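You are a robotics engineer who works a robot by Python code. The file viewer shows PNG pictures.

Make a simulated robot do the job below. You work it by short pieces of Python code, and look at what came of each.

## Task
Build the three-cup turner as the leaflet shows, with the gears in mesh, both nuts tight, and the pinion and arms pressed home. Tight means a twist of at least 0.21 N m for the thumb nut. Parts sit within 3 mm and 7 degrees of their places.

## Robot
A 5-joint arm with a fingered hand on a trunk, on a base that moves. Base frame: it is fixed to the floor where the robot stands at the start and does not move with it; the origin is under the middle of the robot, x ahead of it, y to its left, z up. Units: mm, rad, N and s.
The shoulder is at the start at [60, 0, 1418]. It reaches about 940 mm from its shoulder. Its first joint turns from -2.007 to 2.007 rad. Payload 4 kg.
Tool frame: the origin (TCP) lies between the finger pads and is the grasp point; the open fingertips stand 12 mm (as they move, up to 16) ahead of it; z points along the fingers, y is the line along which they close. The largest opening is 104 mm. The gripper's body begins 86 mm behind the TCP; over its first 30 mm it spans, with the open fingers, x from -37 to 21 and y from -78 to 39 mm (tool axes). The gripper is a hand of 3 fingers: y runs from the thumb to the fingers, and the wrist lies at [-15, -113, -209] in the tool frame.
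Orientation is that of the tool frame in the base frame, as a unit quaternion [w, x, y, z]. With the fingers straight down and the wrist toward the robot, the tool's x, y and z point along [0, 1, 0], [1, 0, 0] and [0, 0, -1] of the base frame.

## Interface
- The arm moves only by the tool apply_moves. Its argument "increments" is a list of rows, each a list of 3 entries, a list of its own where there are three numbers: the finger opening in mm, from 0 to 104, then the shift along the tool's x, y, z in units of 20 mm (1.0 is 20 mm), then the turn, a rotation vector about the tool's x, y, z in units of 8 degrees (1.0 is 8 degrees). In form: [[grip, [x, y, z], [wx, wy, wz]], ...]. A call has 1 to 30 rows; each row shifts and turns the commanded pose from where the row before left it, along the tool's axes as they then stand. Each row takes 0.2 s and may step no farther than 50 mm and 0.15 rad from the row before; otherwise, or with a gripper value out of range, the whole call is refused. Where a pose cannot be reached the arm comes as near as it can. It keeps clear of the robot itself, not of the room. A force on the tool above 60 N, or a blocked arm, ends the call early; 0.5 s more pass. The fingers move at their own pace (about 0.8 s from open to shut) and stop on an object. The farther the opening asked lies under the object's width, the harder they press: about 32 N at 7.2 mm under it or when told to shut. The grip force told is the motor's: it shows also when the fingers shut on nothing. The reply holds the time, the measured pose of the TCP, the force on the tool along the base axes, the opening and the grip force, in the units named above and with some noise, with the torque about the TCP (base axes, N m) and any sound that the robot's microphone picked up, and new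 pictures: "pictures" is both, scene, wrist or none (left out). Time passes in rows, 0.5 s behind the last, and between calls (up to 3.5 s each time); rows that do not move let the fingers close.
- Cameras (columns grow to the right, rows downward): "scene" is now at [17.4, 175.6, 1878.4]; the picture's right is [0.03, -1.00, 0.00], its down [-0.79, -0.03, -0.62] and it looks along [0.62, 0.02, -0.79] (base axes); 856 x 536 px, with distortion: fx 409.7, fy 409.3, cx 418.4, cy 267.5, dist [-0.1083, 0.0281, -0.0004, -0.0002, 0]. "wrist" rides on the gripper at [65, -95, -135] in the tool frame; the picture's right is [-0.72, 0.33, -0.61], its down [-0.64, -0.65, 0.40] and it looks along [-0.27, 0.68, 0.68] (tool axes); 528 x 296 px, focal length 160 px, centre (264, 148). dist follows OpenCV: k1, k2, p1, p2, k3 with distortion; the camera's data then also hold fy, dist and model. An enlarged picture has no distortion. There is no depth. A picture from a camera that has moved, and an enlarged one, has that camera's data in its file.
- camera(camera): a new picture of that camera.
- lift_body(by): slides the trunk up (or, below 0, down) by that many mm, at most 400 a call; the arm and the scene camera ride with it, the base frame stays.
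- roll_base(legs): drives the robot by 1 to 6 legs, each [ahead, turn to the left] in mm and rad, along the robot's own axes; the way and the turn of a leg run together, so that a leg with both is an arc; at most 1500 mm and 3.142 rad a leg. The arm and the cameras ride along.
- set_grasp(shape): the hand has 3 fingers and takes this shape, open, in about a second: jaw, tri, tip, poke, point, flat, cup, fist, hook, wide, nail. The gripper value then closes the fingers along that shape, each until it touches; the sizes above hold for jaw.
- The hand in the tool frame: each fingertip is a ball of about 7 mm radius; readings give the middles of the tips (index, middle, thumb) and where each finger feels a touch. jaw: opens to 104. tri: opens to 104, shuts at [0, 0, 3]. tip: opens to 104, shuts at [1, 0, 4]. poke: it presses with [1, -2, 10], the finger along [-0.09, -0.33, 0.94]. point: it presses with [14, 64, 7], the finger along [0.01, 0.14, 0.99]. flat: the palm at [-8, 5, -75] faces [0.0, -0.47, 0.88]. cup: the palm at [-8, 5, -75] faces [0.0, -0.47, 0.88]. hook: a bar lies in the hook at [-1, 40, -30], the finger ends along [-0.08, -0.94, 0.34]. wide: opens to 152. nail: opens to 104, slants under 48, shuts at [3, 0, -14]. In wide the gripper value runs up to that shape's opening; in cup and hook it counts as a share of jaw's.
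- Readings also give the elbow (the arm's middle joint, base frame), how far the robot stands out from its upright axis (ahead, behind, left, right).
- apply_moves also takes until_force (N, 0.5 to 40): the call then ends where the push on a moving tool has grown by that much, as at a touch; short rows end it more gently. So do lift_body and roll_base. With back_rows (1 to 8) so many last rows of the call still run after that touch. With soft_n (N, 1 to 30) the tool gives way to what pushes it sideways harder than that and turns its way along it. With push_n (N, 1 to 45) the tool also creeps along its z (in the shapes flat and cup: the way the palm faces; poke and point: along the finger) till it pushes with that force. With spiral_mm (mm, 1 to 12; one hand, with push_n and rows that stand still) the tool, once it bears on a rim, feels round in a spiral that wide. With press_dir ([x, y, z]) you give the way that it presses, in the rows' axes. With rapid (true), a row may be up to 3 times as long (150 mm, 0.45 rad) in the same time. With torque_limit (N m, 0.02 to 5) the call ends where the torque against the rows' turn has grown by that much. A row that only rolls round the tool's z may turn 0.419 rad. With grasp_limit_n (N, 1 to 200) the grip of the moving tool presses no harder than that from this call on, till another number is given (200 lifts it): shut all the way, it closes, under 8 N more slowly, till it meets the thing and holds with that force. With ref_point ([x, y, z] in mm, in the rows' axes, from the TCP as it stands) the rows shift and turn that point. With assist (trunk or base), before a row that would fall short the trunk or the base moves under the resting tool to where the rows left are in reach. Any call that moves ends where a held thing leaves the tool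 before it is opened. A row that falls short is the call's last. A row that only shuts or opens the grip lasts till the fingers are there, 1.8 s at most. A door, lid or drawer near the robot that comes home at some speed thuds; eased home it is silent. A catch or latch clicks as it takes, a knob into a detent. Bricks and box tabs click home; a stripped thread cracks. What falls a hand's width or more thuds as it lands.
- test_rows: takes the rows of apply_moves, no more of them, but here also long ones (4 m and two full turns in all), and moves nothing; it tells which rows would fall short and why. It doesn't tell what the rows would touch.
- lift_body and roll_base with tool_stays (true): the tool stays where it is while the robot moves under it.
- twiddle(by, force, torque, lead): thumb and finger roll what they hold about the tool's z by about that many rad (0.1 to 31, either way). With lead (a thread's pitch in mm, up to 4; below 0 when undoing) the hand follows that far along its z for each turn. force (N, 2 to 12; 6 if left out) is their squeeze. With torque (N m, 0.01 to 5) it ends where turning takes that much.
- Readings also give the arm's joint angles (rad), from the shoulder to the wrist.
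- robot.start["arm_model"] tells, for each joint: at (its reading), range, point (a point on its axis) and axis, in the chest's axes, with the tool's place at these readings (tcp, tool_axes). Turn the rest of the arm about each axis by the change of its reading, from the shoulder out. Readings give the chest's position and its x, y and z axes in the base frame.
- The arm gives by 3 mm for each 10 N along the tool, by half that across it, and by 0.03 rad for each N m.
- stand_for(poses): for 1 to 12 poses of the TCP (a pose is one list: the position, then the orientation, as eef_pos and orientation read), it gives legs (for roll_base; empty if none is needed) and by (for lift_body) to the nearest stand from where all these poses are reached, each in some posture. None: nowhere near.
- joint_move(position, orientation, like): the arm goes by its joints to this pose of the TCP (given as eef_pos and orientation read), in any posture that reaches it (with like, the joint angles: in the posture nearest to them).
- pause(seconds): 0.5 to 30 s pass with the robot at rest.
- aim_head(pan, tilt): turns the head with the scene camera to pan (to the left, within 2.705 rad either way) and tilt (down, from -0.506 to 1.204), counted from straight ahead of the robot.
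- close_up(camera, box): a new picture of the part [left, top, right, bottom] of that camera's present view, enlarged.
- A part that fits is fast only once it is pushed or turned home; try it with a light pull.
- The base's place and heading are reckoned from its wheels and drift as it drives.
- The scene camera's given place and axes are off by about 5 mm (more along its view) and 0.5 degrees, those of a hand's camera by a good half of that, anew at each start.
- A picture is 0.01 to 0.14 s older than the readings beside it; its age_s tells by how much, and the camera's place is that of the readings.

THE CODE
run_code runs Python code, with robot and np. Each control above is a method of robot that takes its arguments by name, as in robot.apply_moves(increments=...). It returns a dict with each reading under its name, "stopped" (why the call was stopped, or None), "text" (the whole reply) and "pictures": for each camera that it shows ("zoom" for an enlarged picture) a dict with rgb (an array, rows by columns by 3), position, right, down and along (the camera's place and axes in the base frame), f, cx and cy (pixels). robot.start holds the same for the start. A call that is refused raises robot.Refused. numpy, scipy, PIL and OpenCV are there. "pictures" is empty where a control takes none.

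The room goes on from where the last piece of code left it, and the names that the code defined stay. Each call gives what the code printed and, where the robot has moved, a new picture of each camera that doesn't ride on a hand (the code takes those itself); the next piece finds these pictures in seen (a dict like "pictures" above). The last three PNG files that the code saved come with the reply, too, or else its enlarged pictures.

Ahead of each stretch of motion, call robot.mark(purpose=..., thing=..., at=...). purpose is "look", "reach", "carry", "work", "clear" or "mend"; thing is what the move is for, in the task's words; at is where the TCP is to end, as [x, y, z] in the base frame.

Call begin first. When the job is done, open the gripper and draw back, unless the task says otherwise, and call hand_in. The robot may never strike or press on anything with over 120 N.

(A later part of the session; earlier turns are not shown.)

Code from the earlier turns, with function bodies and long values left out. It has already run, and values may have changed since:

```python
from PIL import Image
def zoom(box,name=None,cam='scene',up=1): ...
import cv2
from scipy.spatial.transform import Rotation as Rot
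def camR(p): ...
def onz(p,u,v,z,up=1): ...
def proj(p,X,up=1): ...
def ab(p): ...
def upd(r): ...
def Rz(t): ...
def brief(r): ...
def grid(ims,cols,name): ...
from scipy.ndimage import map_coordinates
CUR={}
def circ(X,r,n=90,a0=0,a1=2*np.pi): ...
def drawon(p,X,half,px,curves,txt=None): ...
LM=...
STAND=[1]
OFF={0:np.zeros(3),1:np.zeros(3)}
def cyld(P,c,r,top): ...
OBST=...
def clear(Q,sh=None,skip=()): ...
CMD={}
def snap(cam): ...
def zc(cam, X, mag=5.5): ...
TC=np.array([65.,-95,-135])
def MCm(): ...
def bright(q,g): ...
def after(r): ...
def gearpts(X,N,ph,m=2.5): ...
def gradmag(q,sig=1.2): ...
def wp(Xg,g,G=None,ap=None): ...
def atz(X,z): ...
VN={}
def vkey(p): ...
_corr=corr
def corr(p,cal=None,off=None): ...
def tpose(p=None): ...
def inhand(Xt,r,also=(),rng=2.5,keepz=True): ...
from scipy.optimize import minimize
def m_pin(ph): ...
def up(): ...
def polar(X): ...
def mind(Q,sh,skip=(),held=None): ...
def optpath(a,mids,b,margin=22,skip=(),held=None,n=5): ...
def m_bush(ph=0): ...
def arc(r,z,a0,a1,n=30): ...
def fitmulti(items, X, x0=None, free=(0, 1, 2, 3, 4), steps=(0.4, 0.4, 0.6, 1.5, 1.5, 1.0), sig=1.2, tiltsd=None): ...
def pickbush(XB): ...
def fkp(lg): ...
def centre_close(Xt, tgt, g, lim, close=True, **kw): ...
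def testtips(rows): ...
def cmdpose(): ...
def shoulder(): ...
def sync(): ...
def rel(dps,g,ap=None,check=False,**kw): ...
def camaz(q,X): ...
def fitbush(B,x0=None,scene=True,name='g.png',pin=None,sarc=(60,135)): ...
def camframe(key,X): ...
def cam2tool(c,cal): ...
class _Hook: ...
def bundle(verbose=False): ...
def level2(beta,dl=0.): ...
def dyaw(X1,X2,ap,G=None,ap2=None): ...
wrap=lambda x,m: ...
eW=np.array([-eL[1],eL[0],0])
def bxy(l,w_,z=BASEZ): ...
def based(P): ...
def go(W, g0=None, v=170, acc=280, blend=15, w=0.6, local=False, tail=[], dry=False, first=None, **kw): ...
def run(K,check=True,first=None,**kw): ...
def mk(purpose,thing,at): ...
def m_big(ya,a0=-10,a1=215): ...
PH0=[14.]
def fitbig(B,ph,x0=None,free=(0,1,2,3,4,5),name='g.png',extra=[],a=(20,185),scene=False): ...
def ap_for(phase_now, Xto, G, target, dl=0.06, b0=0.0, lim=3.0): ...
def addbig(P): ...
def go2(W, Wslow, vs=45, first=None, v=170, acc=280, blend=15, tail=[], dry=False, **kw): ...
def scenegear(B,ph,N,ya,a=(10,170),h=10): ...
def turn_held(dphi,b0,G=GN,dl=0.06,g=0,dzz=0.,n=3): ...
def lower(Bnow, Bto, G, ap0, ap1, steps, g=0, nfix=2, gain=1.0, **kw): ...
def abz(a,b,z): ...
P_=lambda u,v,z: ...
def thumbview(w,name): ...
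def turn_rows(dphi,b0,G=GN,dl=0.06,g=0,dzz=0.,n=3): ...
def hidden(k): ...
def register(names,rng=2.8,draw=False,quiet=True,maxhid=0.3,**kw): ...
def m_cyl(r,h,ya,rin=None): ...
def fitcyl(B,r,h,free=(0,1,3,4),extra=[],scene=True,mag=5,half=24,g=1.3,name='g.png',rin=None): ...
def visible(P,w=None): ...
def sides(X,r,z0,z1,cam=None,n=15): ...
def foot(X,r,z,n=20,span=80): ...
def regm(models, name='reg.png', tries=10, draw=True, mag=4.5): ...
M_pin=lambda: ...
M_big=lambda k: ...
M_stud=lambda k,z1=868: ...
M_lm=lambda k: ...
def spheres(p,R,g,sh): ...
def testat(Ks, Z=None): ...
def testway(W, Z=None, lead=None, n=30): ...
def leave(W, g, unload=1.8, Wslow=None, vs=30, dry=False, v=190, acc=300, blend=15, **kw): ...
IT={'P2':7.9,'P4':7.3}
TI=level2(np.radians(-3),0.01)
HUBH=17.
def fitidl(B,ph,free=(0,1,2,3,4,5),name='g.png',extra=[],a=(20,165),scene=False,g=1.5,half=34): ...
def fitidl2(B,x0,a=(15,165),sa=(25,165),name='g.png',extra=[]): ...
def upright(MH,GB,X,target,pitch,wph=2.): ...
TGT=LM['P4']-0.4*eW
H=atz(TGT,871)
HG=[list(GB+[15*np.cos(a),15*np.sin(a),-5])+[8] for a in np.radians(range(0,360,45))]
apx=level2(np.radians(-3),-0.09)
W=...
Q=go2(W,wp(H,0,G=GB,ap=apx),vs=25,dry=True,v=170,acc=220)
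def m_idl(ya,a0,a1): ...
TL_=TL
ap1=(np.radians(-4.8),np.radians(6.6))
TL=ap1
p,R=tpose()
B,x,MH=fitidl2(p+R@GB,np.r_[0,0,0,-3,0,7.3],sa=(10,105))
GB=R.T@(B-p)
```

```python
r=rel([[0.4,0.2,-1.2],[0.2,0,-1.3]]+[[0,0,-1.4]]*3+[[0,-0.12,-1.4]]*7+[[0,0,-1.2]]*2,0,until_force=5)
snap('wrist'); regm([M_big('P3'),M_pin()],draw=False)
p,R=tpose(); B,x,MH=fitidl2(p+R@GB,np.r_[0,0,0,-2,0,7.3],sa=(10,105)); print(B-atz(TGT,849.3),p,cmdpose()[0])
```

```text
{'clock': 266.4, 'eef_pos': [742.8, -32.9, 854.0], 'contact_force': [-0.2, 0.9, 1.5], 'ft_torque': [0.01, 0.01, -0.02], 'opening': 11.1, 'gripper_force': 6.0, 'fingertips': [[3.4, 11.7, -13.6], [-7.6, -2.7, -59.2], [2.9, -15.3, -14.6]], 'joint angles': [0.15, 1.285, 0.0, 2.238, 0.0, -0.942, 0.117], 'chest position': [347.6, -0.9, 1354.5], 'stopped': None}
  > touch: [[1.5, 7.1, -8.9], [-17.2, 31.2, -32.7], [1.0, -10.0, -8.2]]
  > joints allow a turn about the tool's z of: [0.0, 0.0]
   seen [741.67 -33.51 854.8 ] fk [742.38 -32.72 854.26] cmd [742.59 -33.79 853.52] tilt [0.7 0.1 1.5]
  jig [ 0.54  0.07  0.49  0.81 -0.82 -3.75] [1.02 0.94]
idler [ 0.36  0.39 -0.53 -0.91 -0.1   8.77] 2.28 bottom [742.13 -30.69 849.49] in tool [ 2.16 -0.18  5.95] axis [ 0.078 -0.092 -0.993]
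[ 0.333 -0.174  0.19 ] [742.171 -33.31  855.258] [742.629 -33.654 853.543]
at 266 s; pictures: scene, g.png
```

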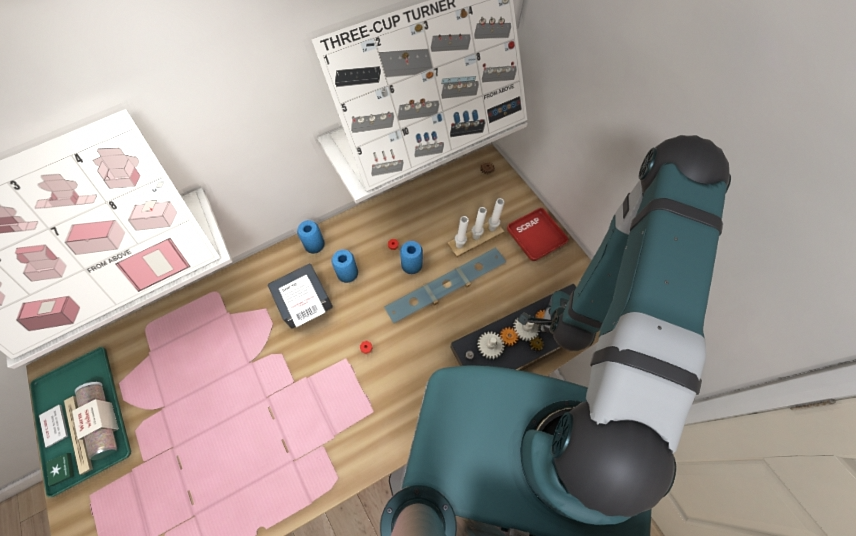

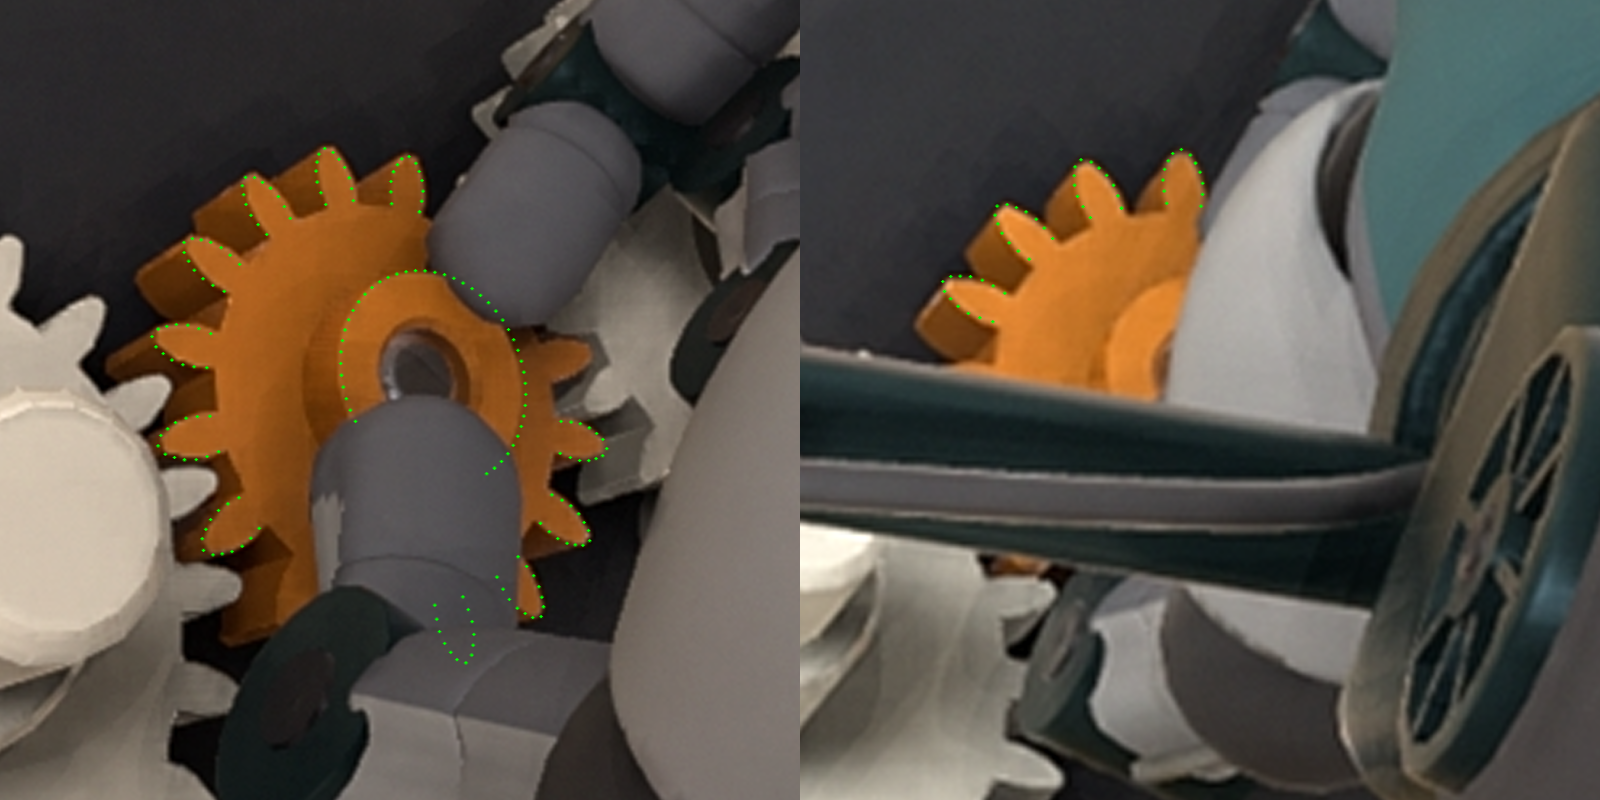

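```python
s=snap('scene'); PC=np.array([795,224,821.])
q=corr(zc('scene',PC,4)); Image.fromarray(cv2.resize(q['rgb'],None,fx=1.8,fy=1.8,interpolation=cv2.INTER_CUBIC)).save('a.png'); QP=q
z=zoom([425,55,535,125],cam='scene'); Image.fromarray(cv2.resize(z['rgb'],None,fx=1.8,fy=1.8,interpolation=cv2.INTER_CUBIC)).save('b.png'); print(q['rgb'].shape)
```

```text
(537, 856, 3)
at 266 s; pictures: a.png, b.png
```

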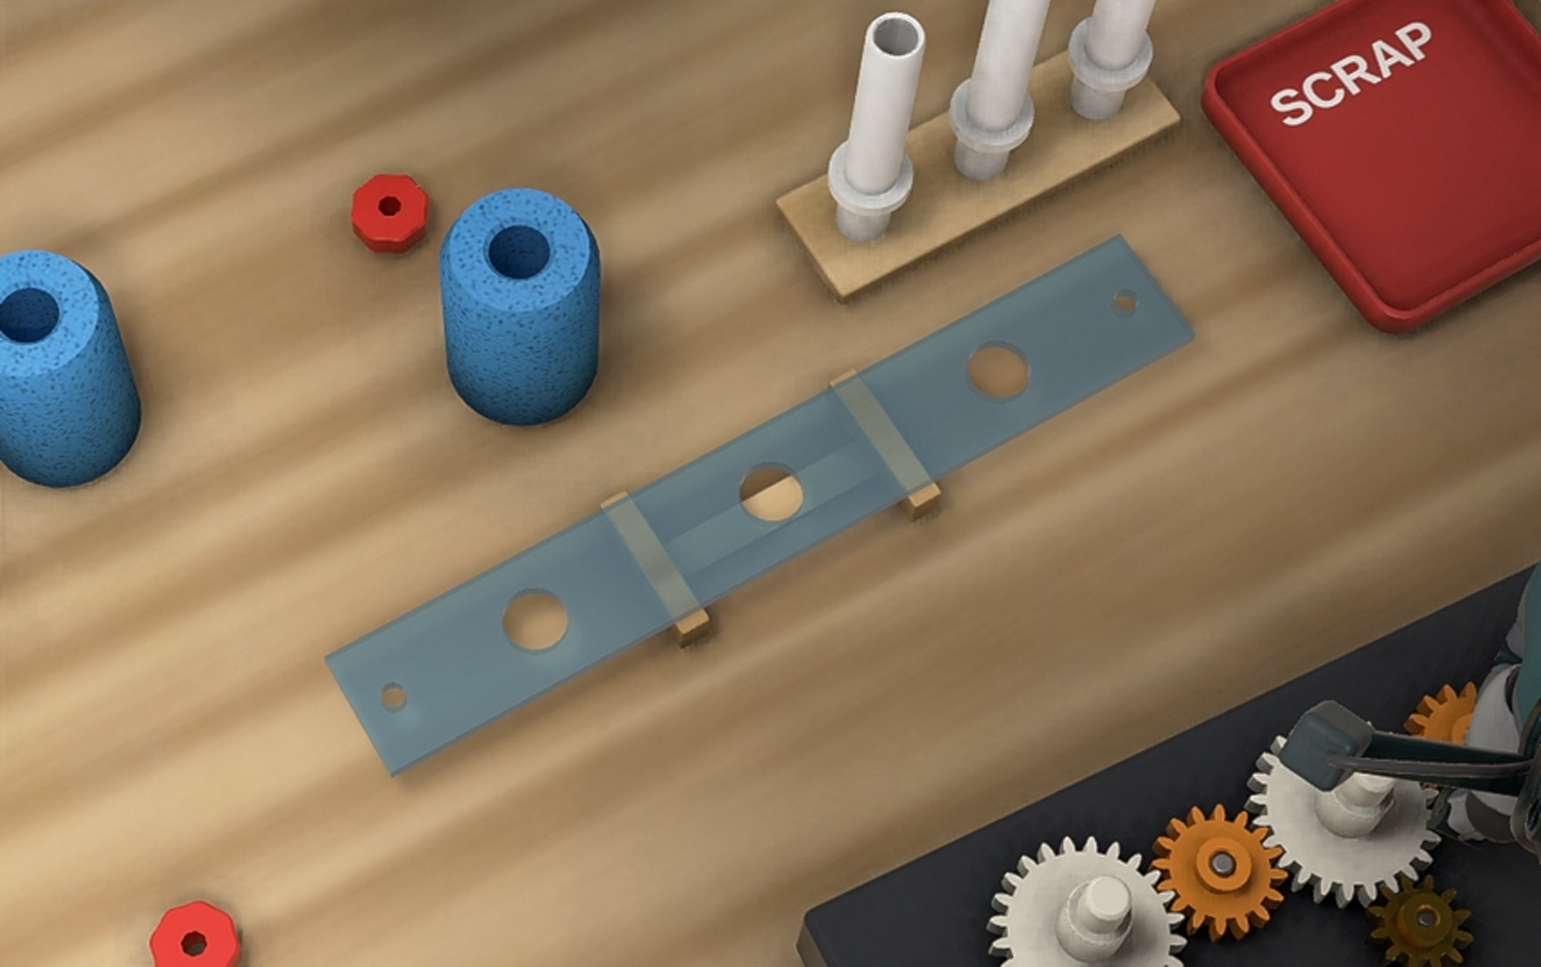

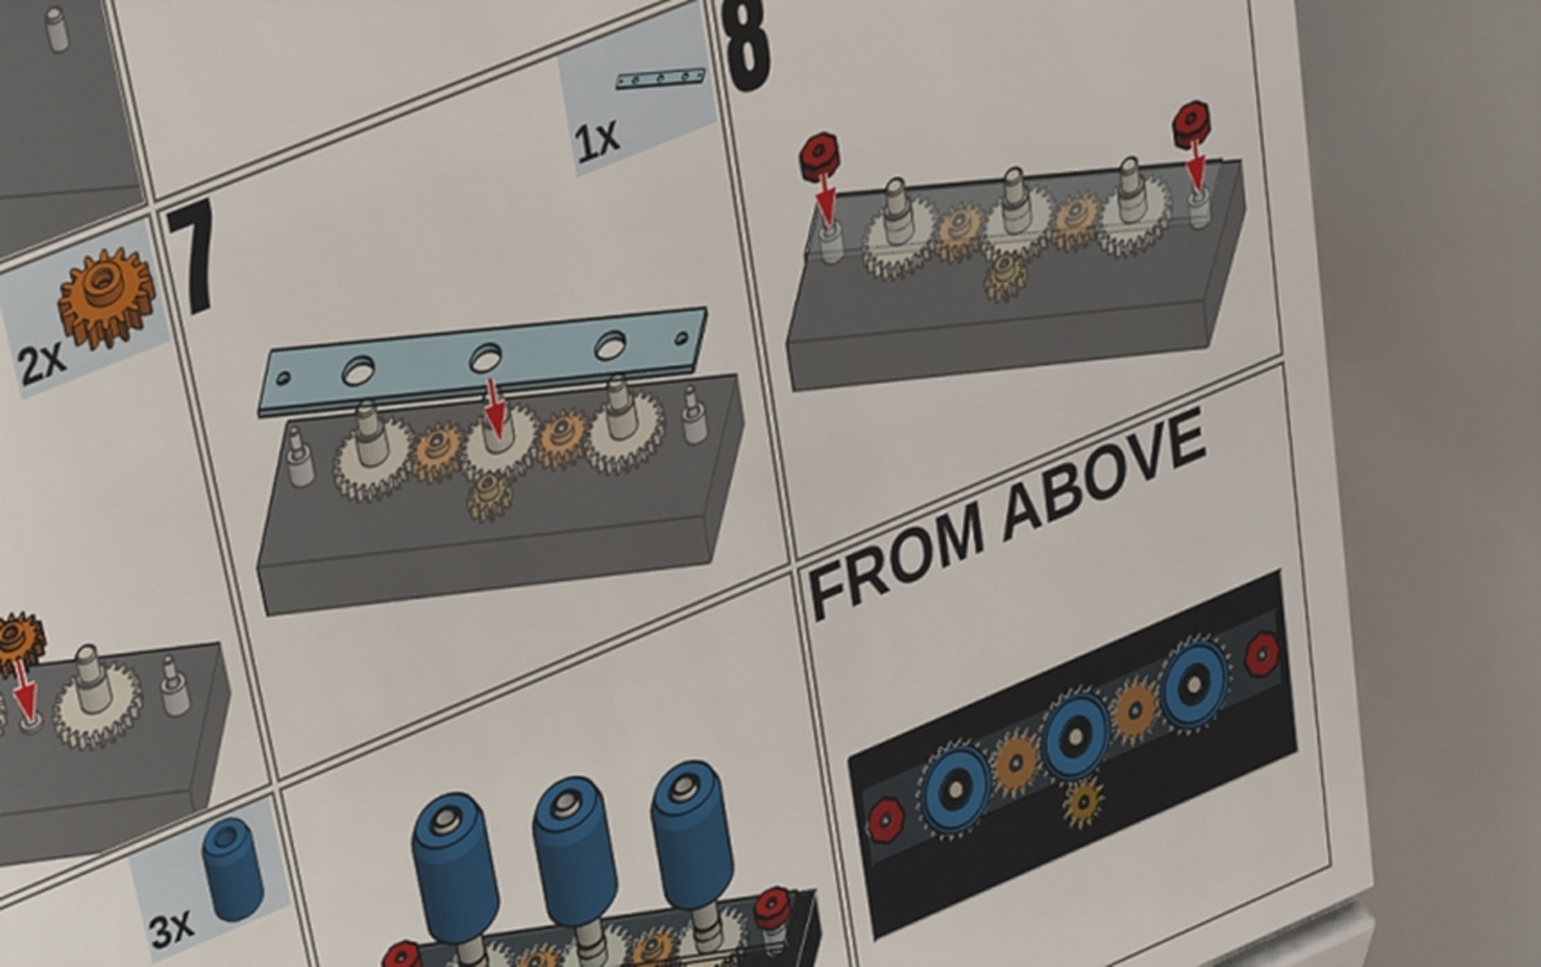

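```python
q=QP; P_=lambda u,v,z:onz(q,u/1.8,v/1.8,z)
for z_ in (818,821,824):
    hs=[P_(u,v,z_) for u,v in [(392,696),(535,619),(771,491),(998,370),(1125,300)]]; cs=[P_(u,v,z_) for u,v in [(325,658),(1121,234),(1195,333),(392,770)]]
    d=hs[-1]-hs[0]; print(z_,np.round(hs[2],1),[round(np.linalg.norm(h-hs[2]),1) for h in hs],np.degrees(np.arctan2(d[1],d[0])).round(2),[round(np.linalg.norm(cs[i]-cs[(i+1)%4]),1) for i in range(4)])
def plate_edges(L,Wd,z=0.,n=60):
    return np.vstack([np.c_[np.linspace(-L/2+3,L/2-3,n),np.full(n,s*Wd/2),np.full(n,z)] for s in(-1,1)]+[np.c_[np.full(10,s*L/2),np.linspace(-Wd/2+3,Wd/2-3,10),np.full(10,z)] for s in(-1,1)])
SL=np.linalg.norm((LM['P6']-LM['P0'])[:2])/2; print(SL)
ims=[]
for s_ in (-158,-100,0,100,158):
    X=hs[2]+s_*d/np.linalg.norm(d); X=atz(P_(771,491,821),821)+s_*d/np.linalg.norm(d); qq=corr(zc('scene',X,7)); ims.append(drawon(bright(qq,1.4),X,36,500,[(circ(X,11.8 if abs(s_)<120 else 4.7,30),(0,255,0))]))
grid(ims,3,'g.png')
```

```text
818 [793.7 221.5 818. ] [np.float64(159.0), np.float64(100.3), np.float64(0.0), np.float64(100.1), np.float64(158.5)] -45.74 [np.float64(346.5), np.float64(49.2), np.float64(345.5), np.float64(48.9)]
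821 [792.4 221.4 821. ] [np.float64(158.5), np.float64(100.0), np.float64(0.0), np.float64(99.8), np.float64(158.0)] -45.74 [np.float64(345.5), np.float64(49.1), np.float64(344.5), np.float64(48.7)]
824 [791.  221.3 824. ] [np.float64(158.0), np.float64(99.7), np.float64(0.0), np.float64(99.5), np.float64(157.5)] -45.74 [np.float64(344.4), np.float64(48.9), np.float64(343.4), np.float64(48.6)]
158.18070007202473
at 266 s; pictures: g.png
```

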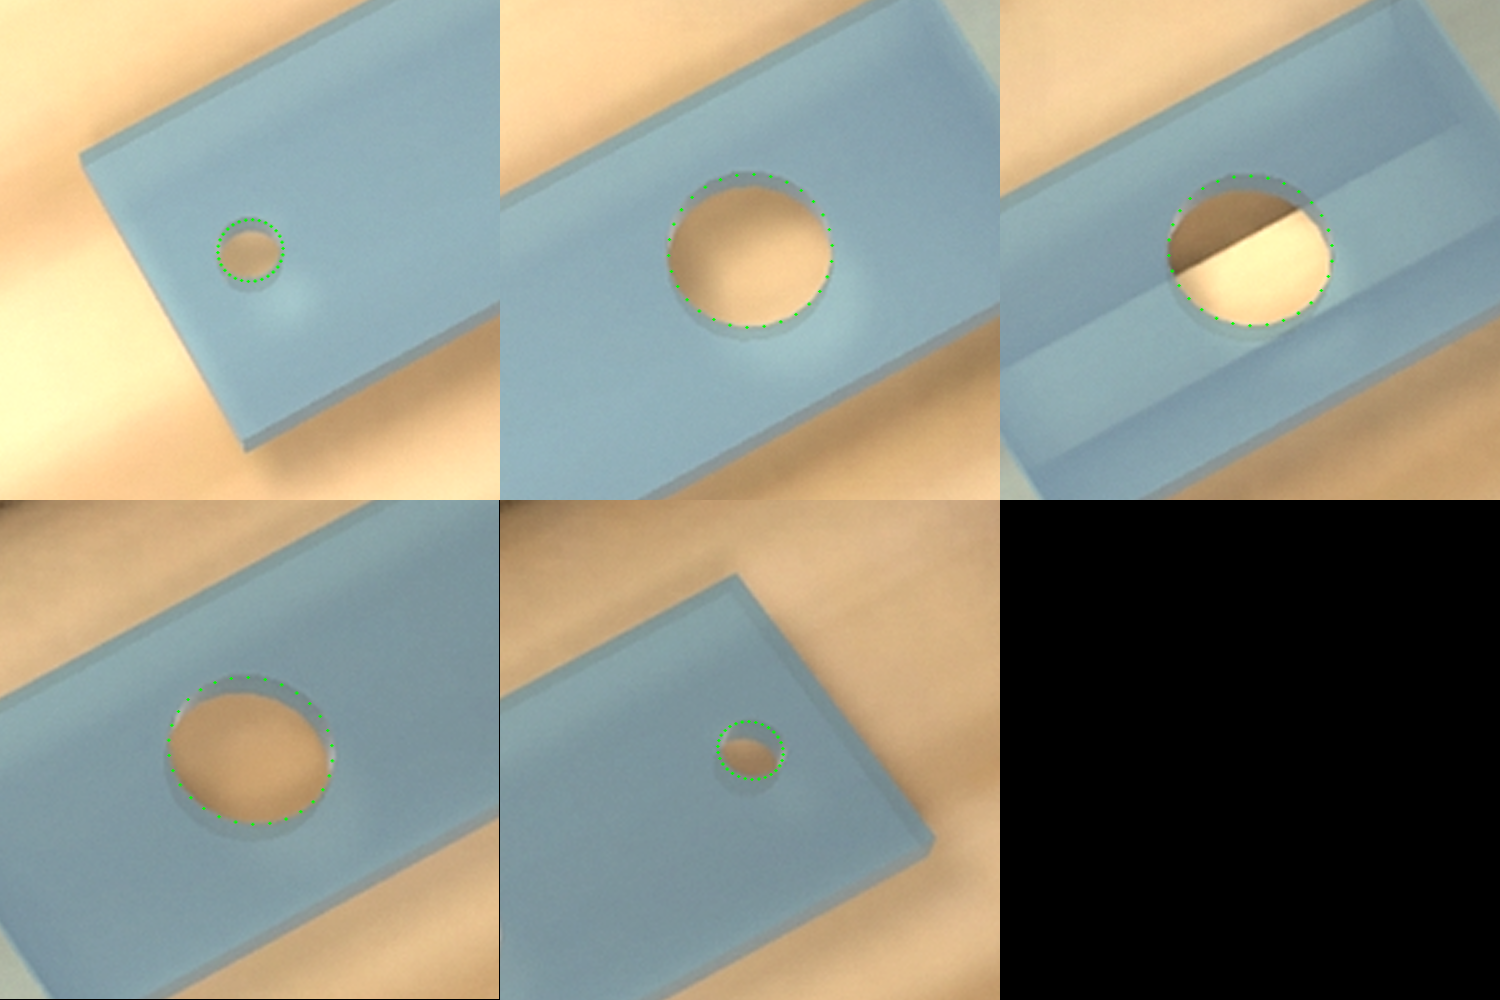

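```python
CC=np.array([600.,100,0])
def XF():
    o=OFF[STAND[0]]; Z=Rz(o[2]/1000); return (lambda p:Z@(np.array(p,float)-CC)+CC+np.r_[o[:2],0]),Z
_shoulder=shoulder; _cmdpose=cmdpose; _fkp=fkp
def shoulder(): return XF()[0](_shoulder())
def cmdpose():
    p,R,e=_cmdpose(); f,Z=XF(); return f(p),Z@R,e
def fkp(r): return XF()[0](_fkp(r))
def tpose(p=None):
    p=CUR['wrist'] if p is None else p; f,Z=XF(); R=camR(p).T@MCm(); t=f(np.array(p['position'])-R@TC); R=Z@R
    if vkey(p) in VN:
        n=VN[vkey(p)]; q=_corr(p); c=q['position']+170*np.array(q['along']); Z=Rot.from_rotvec(n[3:]/1000).as_matrix(); t=c+Z@(t-c)+n[:3]; R=Z@R
    return t,R
def mk(purpose,thing,at):
    f,Z=XF(); p=Z.T@(np.array(at[:3],float)-f(CC))+CC; robot.mark(purpose=purpose,thing=thing,at=[round(float(v),1) for v in p])
OBST['iP4']=lambda Q,c=LM['P4'].copy():np.minimum(cyld(Q,c,9,866.5),cyld(Q,c,22.5,859.5))
PC=np.array([792.2,221.4,821.5]); PYAW=-45.74
pc,Rc=sync(); TP=level2(np.radians(-12),0.)
W=[list(pc+[0,2,46])+list(TL)+[20],[785,70,915,*level2(np.radians(-5),0.),35],[785,205,900,*TP,48]]
Q=leave(W,17,unload=1.5,dry=True)
mk('reach','plate',PC)
r=leave(W,17,unload=1.5); TL=TP
r=upd(robot.set_grasp(shape='jaw')); CMD['g']=104; after(r); brief(r)
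Image.fromarray(cv2.resize(CUR['wrist']['rgb'],None,fx=2.5,fy=2.5,interpolation=cv2.INTER_CUBIC)).save('w.png')
snap('scene'); q=corr(zc('scene',atz(LM['P3'],860),4)); Image.fromarray(cv2.resize(q['rgb'],None,fx=1.6,fy=1.6,interpolation=cv2.INTER_CUBIC)).save('a.png')
```

```text
13 {'gP3': 19.0, 'gP5': 32.0}
every row is in reach
13 {'gP3': 19.0, 'gP5': 32.0}
{'clock': 270.3, 'eef_pos': [783.1, 204.9, 900.6], 'contact_force': [-0.1, -0.3, 1.5], 'ft_torque': [0.0, -0.01, -0.01], 'opening': 48.8, 'gripper_force': 0.0, 'fingertips': [[1.0, 31.9, -14.4], [-8.0, -3.8, -47.5], [1.0, -31.7, -14.0]], 'joint angles': [-0.497, 1.131, 0.0, 2.147, 0.0, -0.812, -0.337], 'chest position': [347.6, -0.9, 1354.5], 'stopped': None}
  > joints allow a turn about the tool's z of: [0.0, 0.0]
   seen [783.29 203.88 902.05] fk [783.71 205.36 901.2 ] cmd [785. 205. 900.] tilt [ 2.3  0.1 -1.6]
{'clock': 271.2, 'eef_pos': [783.1, 205.1, 900.5], 'contact_force': [0.5, 0.6, 0.2], 'ft_torque': [-0.01, 0.04, 0.04], 'opening': 94.2, 'gripper_force': 0.0, 'fingertips': [[6.0, 58.9, 2.7], [-10.7, 53.0, 4.4], [0.5, -59.2, 2.0]], 'joint angles': [-0.497, 1.131, 0.0, 2.147, 0.0, -0.812, -0.337], 'chest position': [347.6, -0.8, 1354.5], 'stopped': None}
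at 271 s; pictures: scene, w.png, a.png
```

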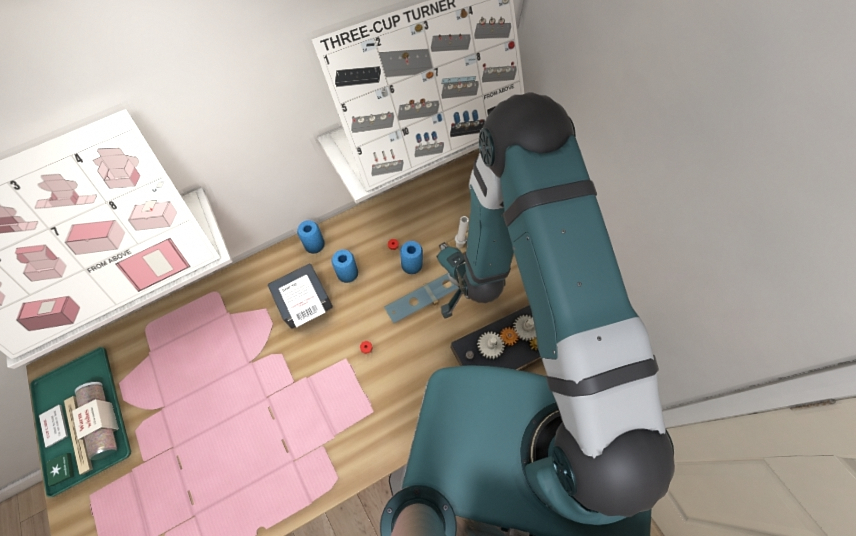

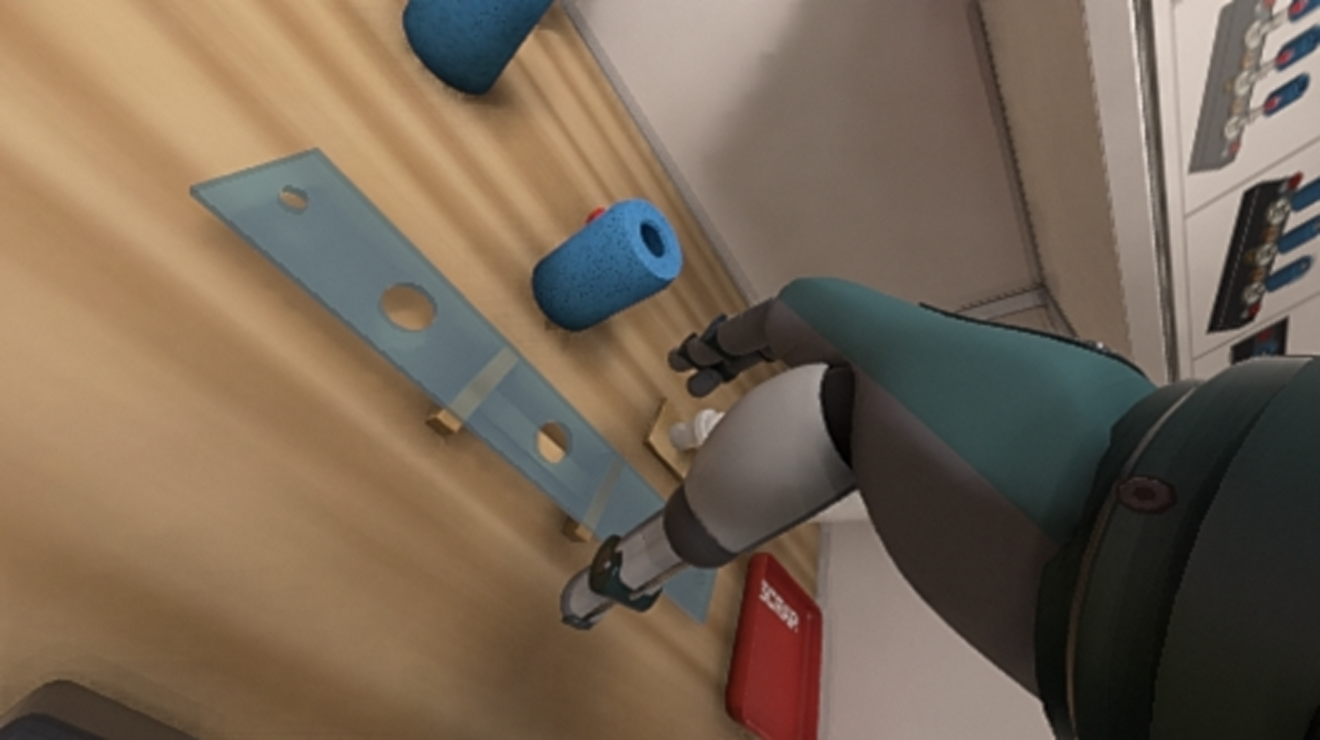

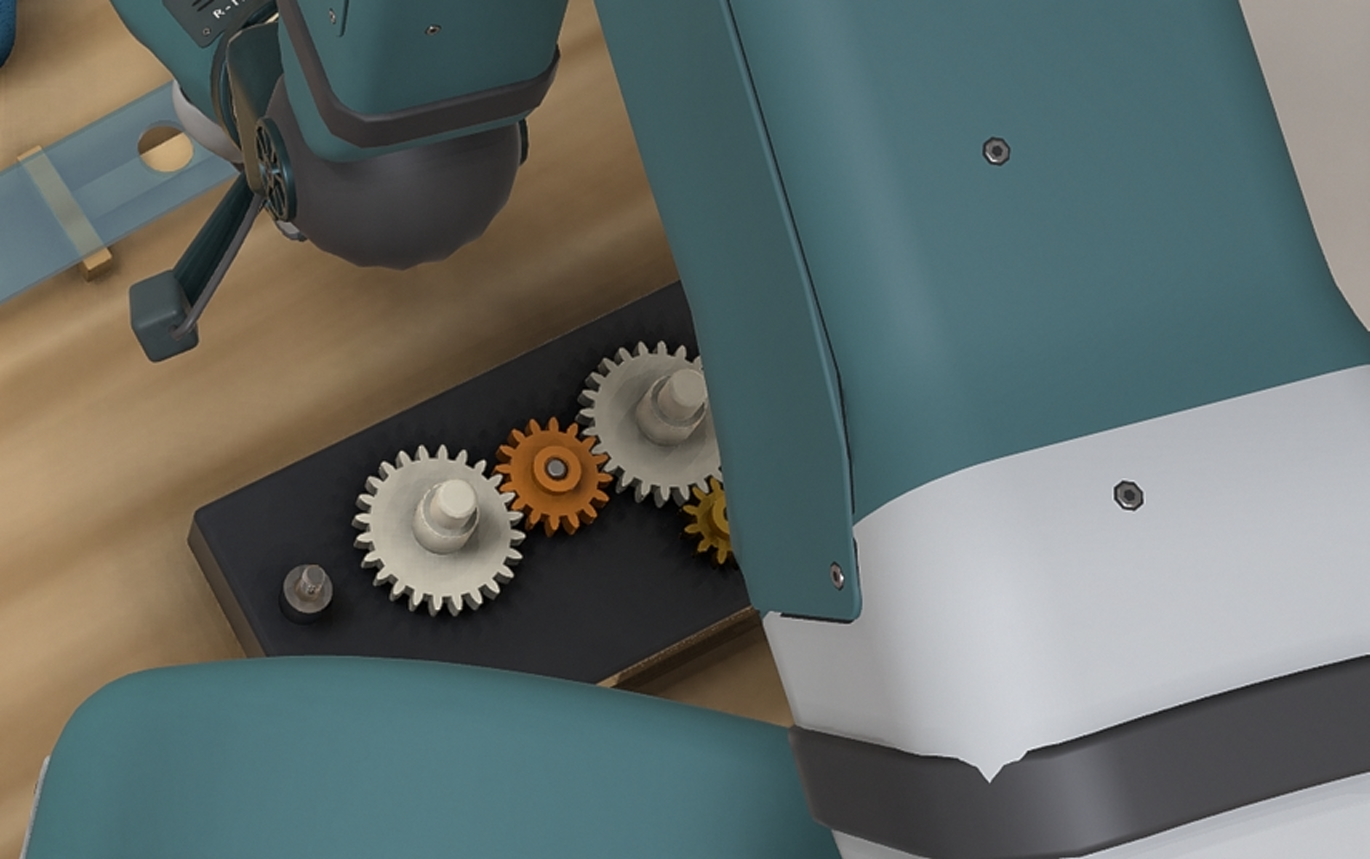

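```python
PD=dict(L=346.,W=49.5,t=5.,rh=12.,rs=4.8,S=158.2)
def plate_pts(X,M,cam,ls=(-180,180),D=None,n=1.0):
    # the strong edges of the clear plate as seen from cam: X top centre, M its axes (along, across, up)
    D=PD if D is None else D; c=M.T@(np.array(cam)-X); out=[]
    for s in(-1,1):
        l=np.linspace(-170,170,int(120*n)); out.append(np.c_[l,0*l+s*D['W']/2,0*l-(D['t'] if s*c[1]>D['W']/2 else 0)])
        w_=np.linspace(-22,22,int(24*n)); out.append(np.c_[0*w_+s*D['L']/2,w_,0*w_-(D['t'] if s*c[0]>D['L']/2 else 0)])
    for l,r_ in [(-D['S'],D['rs']),(-100,D['rh']),(0,D['rh']),(100,D['rh']),(D['S'],D['rs'])]:
        a=np.degrees(np.arctan2(c[1],c[0]-l)); sp=55 if r_>6 else 42; m=int((16 if r_>6 else 12)*n)
        out+=[arc(r_,0,a-sp,a+sp,m)+[l,0,0],arc(r_,-D['t'],a+180-sp,a+180+sp,m)+[l,0,0]]
    return np.vstack(out)
def PM_(yaw,roll=0,pitch=0): return Rz(np.radians(yaw))@Rot.from_euler('yx',[pitch,roll],degrees=True).as_matrix()
def fitplate(items,X,ang,free=(0,1,2,3),dims=(),tries=5,name='g.png',px=500,sig=1.3):
    # items: (picture, along-range); unknowns: shift, yaw, roll, pitch and sizes
    Gs=[gradmag(q,sig) for q,ls in items]; Gs=[np.minimum(G/np.percentile(G,97),1.3) for G in Gs]; M0=PM_(*ang); sel=[]
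    for q,ls in items:
        P=plate_pts(X,M0,q['position']); k=(P[:,0]>ls[0])&(P[:,0]<ls[1])
        uv=proj(q,X+P@M0.T); k&=(uv[:,0]>3)&(uv[:,0]<q['rgb'].shape[1]-4)&(uv[:,1]>3)&(uv[:,1]<q['rgb'].shape[0]-4); sel.append(k)
    st=np.r_[np.array([0.4,0.4,0.5,0.15,0.5,0.2])[list(free)],[0.2]*len(dims)]
    def unpack(y):
        x=np.zeros(6); x[list(free)]=y[:len(free)]; D=dict(PD)
        for k,v in zip(dims,y[len(free):]): D[k]+=v
        return X+x[:3],np.array(ang)+x[3:],D
    def pts(y):
        Xn,a,D=unpack(y); M=PM_(*a); return [Xn+plate_pts(X,M0,q['position'],D=D)[k]@M.T for (q,ls),k in zip(items,sel)]
    def f(y):
        s=0
        for P,(q,ls),G in zip(pts(y),items,Gs): uv=proj(q,P); s+=map_coordinates(G,[uv[:,1],uv[:,0]],order=1,cval=0).mean()
        return -s
    rs=np.random.RandomState(1); C=np.vstack([0*st,rs.randn(250,len(st))*st*2.5]); C=C[np.argsort([f(c) for c in C])[:tries]]; best=None
    for y in C:
        for k in(1,0.4): s=minimize(f,y,method='Nelder-Mead',options={'initial_simplex':np.vstack([y,y+np.diag(st*k)]),'xatol':0.01,'fatol':1e-4,'maxiter':900}); y=s.x
        if best is None or s.fun<best.fun: best=s
    Xn,a,D=unpack(best.x); print('plate',Xn.round(2),a.round(2),{k:round(D[k],2) for k in dims},round(-best.fun/len(items),2))
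    grid([drawon(bright(q,1.3),P.mean(0),45,px,[(P,(0,255,0))]) for P,(q,ls) in zip(pts(best.x),items)],3,name); return Xn,a,D
eP=PM_(PYAW)[:,0]
items=[(QP,(-180,-60)),(QP,(60,180))]
snap('wrist')
for l,ls in [(-150,(-180,-125)),(-100,(-125,-70)),(0,(-35,35))]: items.append((corr(zc('wrist',PC+l*eP,3.5)),ls))
Xn,a,D=fitplate(items,PC,(PYAW,0,0),dims=('L','W','t','rh','rs'))
```

```text
Traceback (most recent call last):
  File "code176", line 40, in <module>
    Xn,a,D=fitplate(items,PC,(PYAW,0,0),dims=('L','W','t','rh','rs'))
           ~~~~~~~~^^^^^^^^^^^^^^^^^^^^^^^^^^^^^^^^^^^^^^^^^^^^^^^^^^
  File "code176", line 30, in fitplate
    rs=np.random.RandomState(1); C=np.vstack([0*st,rs.randn(250,len(st))*st*2.5]); C=C[np.argsort([f(c) for c in C])[:tries]]; best=None
                                                                                                   ~^^^
  File "code176", line 28, in f
    for P,(q,ls),G in zip(pts(y),items,Gs): uv=proj(q,P); s+=map_coordinates(G,[uv[:,1],uv[:,0]],order=1,cval=0).mean()
                          ~~~^^^
  File "code176", line 25, in pts
    Xn,a,D=unpack(y); M=PM_(*a); return [Xn+plate_pts(X,M0,q['position'],D=D)[k]@M.T for (q,ls),k in zip(items,sel)]
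                                            ~~~~~~~~~~~~~~~~~~~~~~~~~~~~~~~~~^^^
IndexError: boolean index did not match indexed array along axis 0; size of axis is 448 but size of corresponding boolean axis is 432
at 271 s; pictures: 1651_zoom.png, 1652_zoom.png, 1653_zoom.png
```

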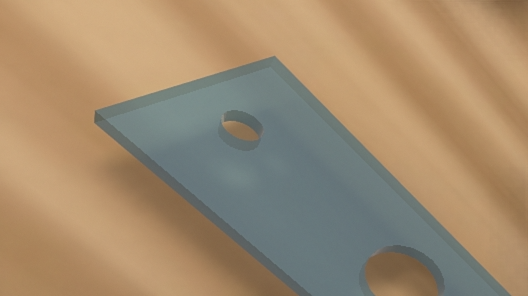

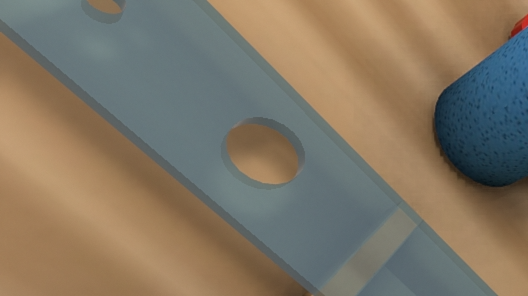

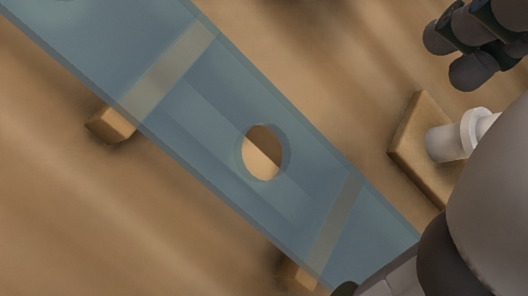

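```python
def plate_pts(X,M,cam,ls=(-180,180),D=None,n=1.0):
    D=PD if D is None else D; c=M.T@(np.array(cam)-X); out=[]
    for s in(-1,1):
        l=np.linspace(-170,170,int(120*n)); out.append(np.c_[l,0*l+s*D['W']/2,0*l-(D['t'] if s*c[1]>25 else 0)])
        w_=np.linspace(-22,22,int(24*n)); out.append(np.c_[0*w_+s*D['L']/2,w_,0*w_-(D['t'] if s*c[0]>173 else 0)])
    for l,r_ in [(-D['S'],D['rs']),(-100,D['rh']),(0,D['rh']),(100,D['rh']),(D['S'],D['rs'])]:
        a=np.degrees(np.arctan2(c[1],c[0]-l)); big=abs(l)<120; sp=55 if big else 42; m=int((16 if big else 12)*n)
        out+=[arc(r_,0,a-sp,a+sp,m)+[l,0,0],arc(r_,-D['t'],a+180-sp,a+180+sp,m)+[l,0,0]]
    return np.vstack(out)
Xs,a_s,Ds=fitplate(items[:2],PC,(PYAW,0,0),free=(0,1,3),dims=('L','W'),name='a.png')
Xw,a_w,Dw=fitplate(items[2:],PC,(PYAW,0,0),free=(0,1,2,3),dims=('L','W','t','rh','rs'))
```

```text
plate [792.48 221.44 821.5 ] [-45.84   0.     0.  ] {'L': np.float64(345.48), 'W': np.float64(50.18)} 0.77
plate [792.69 220.31 822.62] [-45.88   0.     0.  ] {'L': np.float64(345.66), 'W': np.float64(50.28), 't': np.float64(5.49), 'rh': np.float64(11.76), 'rs': np.float64(4.54)} 1.13
at 271 s; pictures: a.png, g.png
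```

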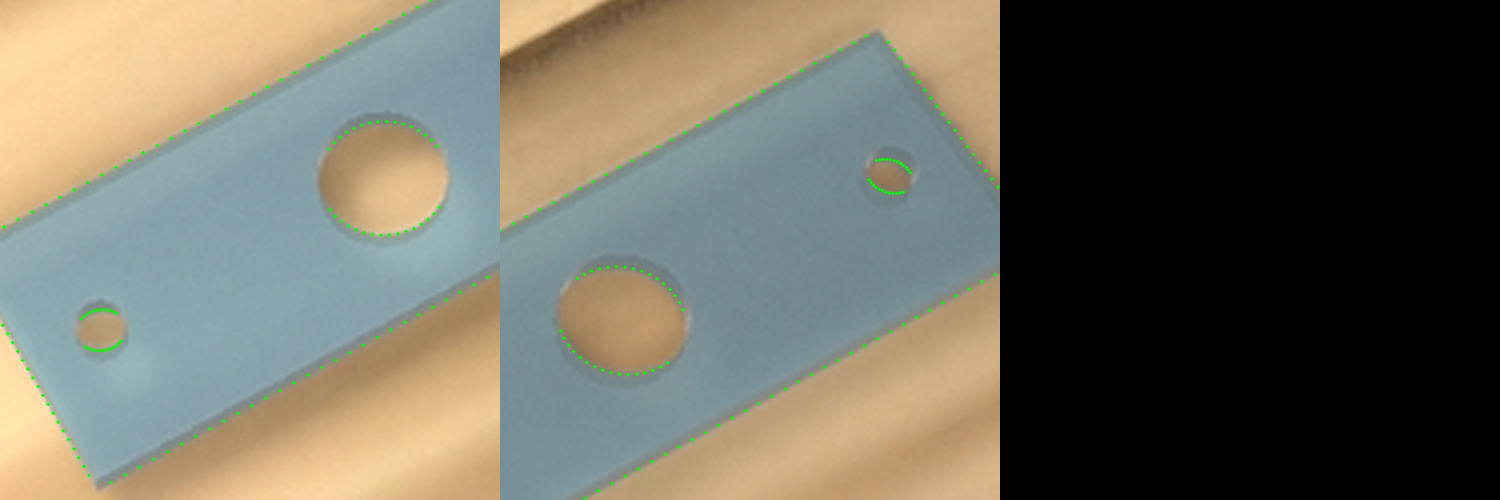

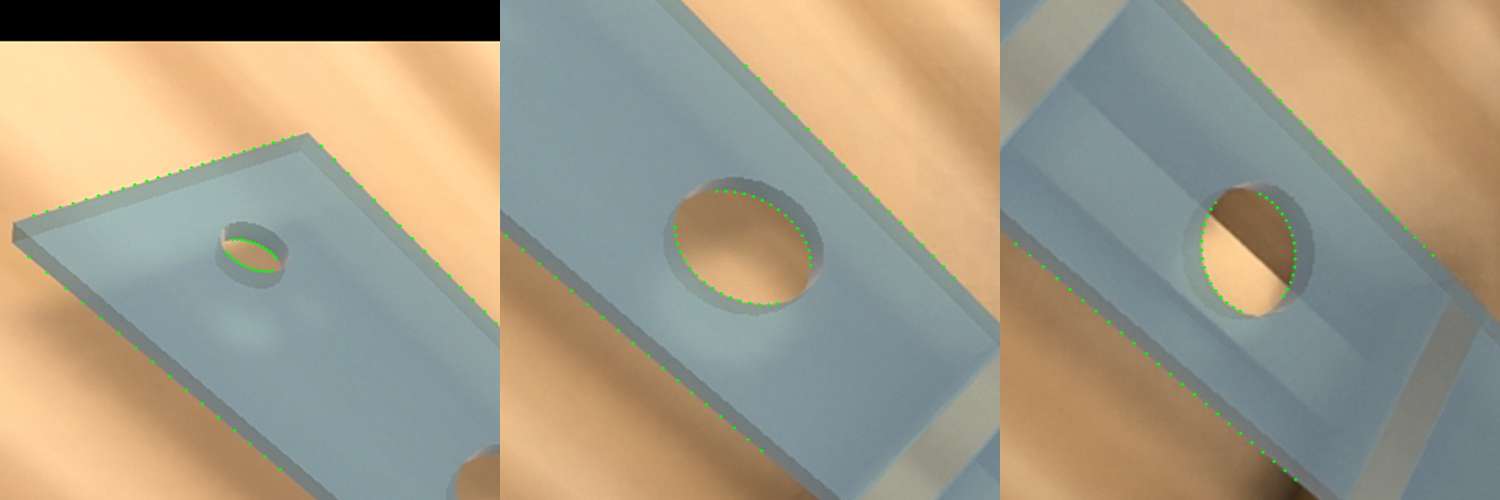

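```python
PD.update(L=345.5,W=50.1,t=5.4,rh=11.8,rs=4.6); PC=np.array([792.4,221.3,822.]); PYAW=-45.85
r=upd(robot.roll_base(legs=[[0,1.0]],tool_stays=True)); print(r['text'])
r=upd(robot.aim_head(pan=-0.62,tilt=1.05)); print(r['text'].split('\n')[-1])
```

```text
clock: 273.9
eef_pos: [782.3, 206.9, 901.9]
orientation: [0.1, 0.391, 0.914, -0.045]
contact_force: [-0.3, -0.3, 0.0]
ft_torque: [0.01, 0.03, 0.0]
opening: 101.5
gripper_force: 0.0
shape: jaw
fingertips: [[6.0, 58.9, 2.7], [-11.0, 59.3, 3.7], [0.8, -60.2, 2.3]]
joint angles: [-0.293, 1.129, 0.0, 2.161, 0.0, -0.822, -0.356]
elbow: [694.1, 157.1, 1462.6]
trunk travel left (down, up): [-868.0, 122.0]
robot x, y, heading: [345.4, 2.8, 0.186]
stands out: [538.0, 286.0, 326.0, 326.0]
chest position: [347.6, -0.8, 1354.5]
chest axes: [[0.9828, 0.1845, 0.0], [-0.1845, 0.9828, -0.0001], [0.0, 0.0001, 1.0]]
head pan, tilt: [0.251, 1.119]
cut short: leg 1
head pan, tilt: [-0.62, 1.051]
at 275 s; pictures: scene
```

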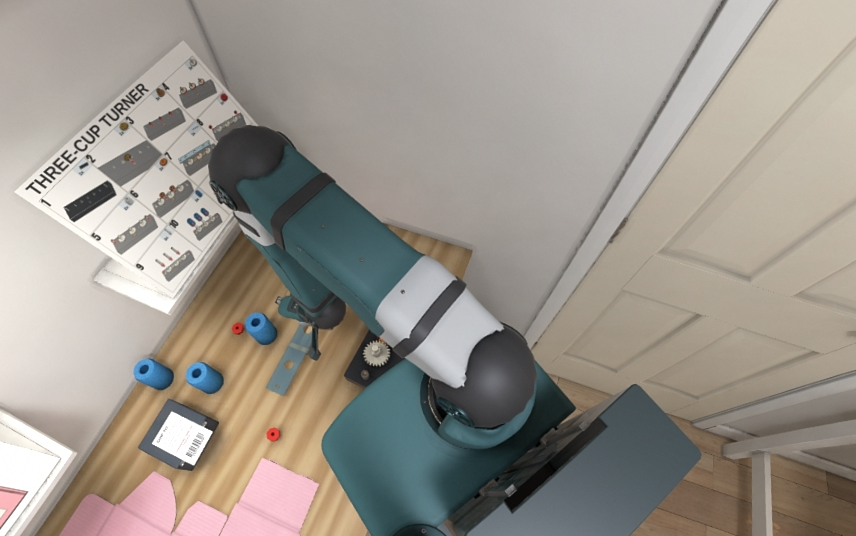

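```python
STAND[0]=2; OFF[2]=np.zeros(3)
s=corr(snap('scene')); Image.fromarray(cv2.resize(s['rgb'],None,fx=1.8,fy=1.8,interpolation=cv2.INTER_CUBIC)).save('a.png')
for n,(u,v) in dict(doorL=(528,352),doorR=(690,421),skirt=(856,495),barEnd=(728,452),barR=(856,435),legTop=(760,455),legBot=(765,536)).items():
    print(n,[(z_,onz(s,u,v,z_)[:2].round().tolist(),ab(onz(s,u,v,z_)).round().tolist()) for z_ in (0,450,900)])
z=zoom([640,380,856,536],cam='scene'); Image.fromarray(z['rgb']).save('b.png'); print(s['position'])
```

```text
doorL [(0, [648.0, -583.0], [43.0, -870.0]), (450, [567.0, -406.0], [112.0, -688.0]), (900, [486.0, -228.0], [180.0, -506.0])]
doorR [(0, [56.0, -1068.0], [-719.0, -792.0]), (450, [123.0, -770.0], [-460.0, -629.0]), (900, [189.0, -471.0], [-201.0, -467.0])]
skirt [(0, [-504.0, -1509.0], [-1426.0, -706.0]), (450, [-297.0, -1101.0], [-991.0, -565.0]), (900, [-91.0, -692.0], [-555.0, -423.0])]
barEnd [(0, [-125.0, -1133.0], [-892.0, -710.0]), (450, [-13.0, -819.0], [-590.0, -568.0]), (900, [99.0, -504.0], [-288.0, -426.0])]
barR [(0, [-351.0, -1728.0], [-1473.0, -969.0]), (450, [-182.0, -1265.0], [-1026.0, -762.0]), (900, [-14.0, -802.0], [-579.0, -555.0])]
legTop [(0, [-203.0, -1256.0], [-1034.0, -741.0]), (450, [-71.0, -911.0], [-696.0, -591.0]), (900, [60.0, -565.0], [-359.0, -441.0])]
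legBot [(0, [-431.0, -1042.0], [-1043.0, -428.0]), (450, [-243.0, -750.0], [-703.0, -356.0]), (900, [-54.0, -458.0], [-363.0, -284.0])]
[ 323.482  126.906 1802.563]
at 275 s; pictures: a.png, b.png
```

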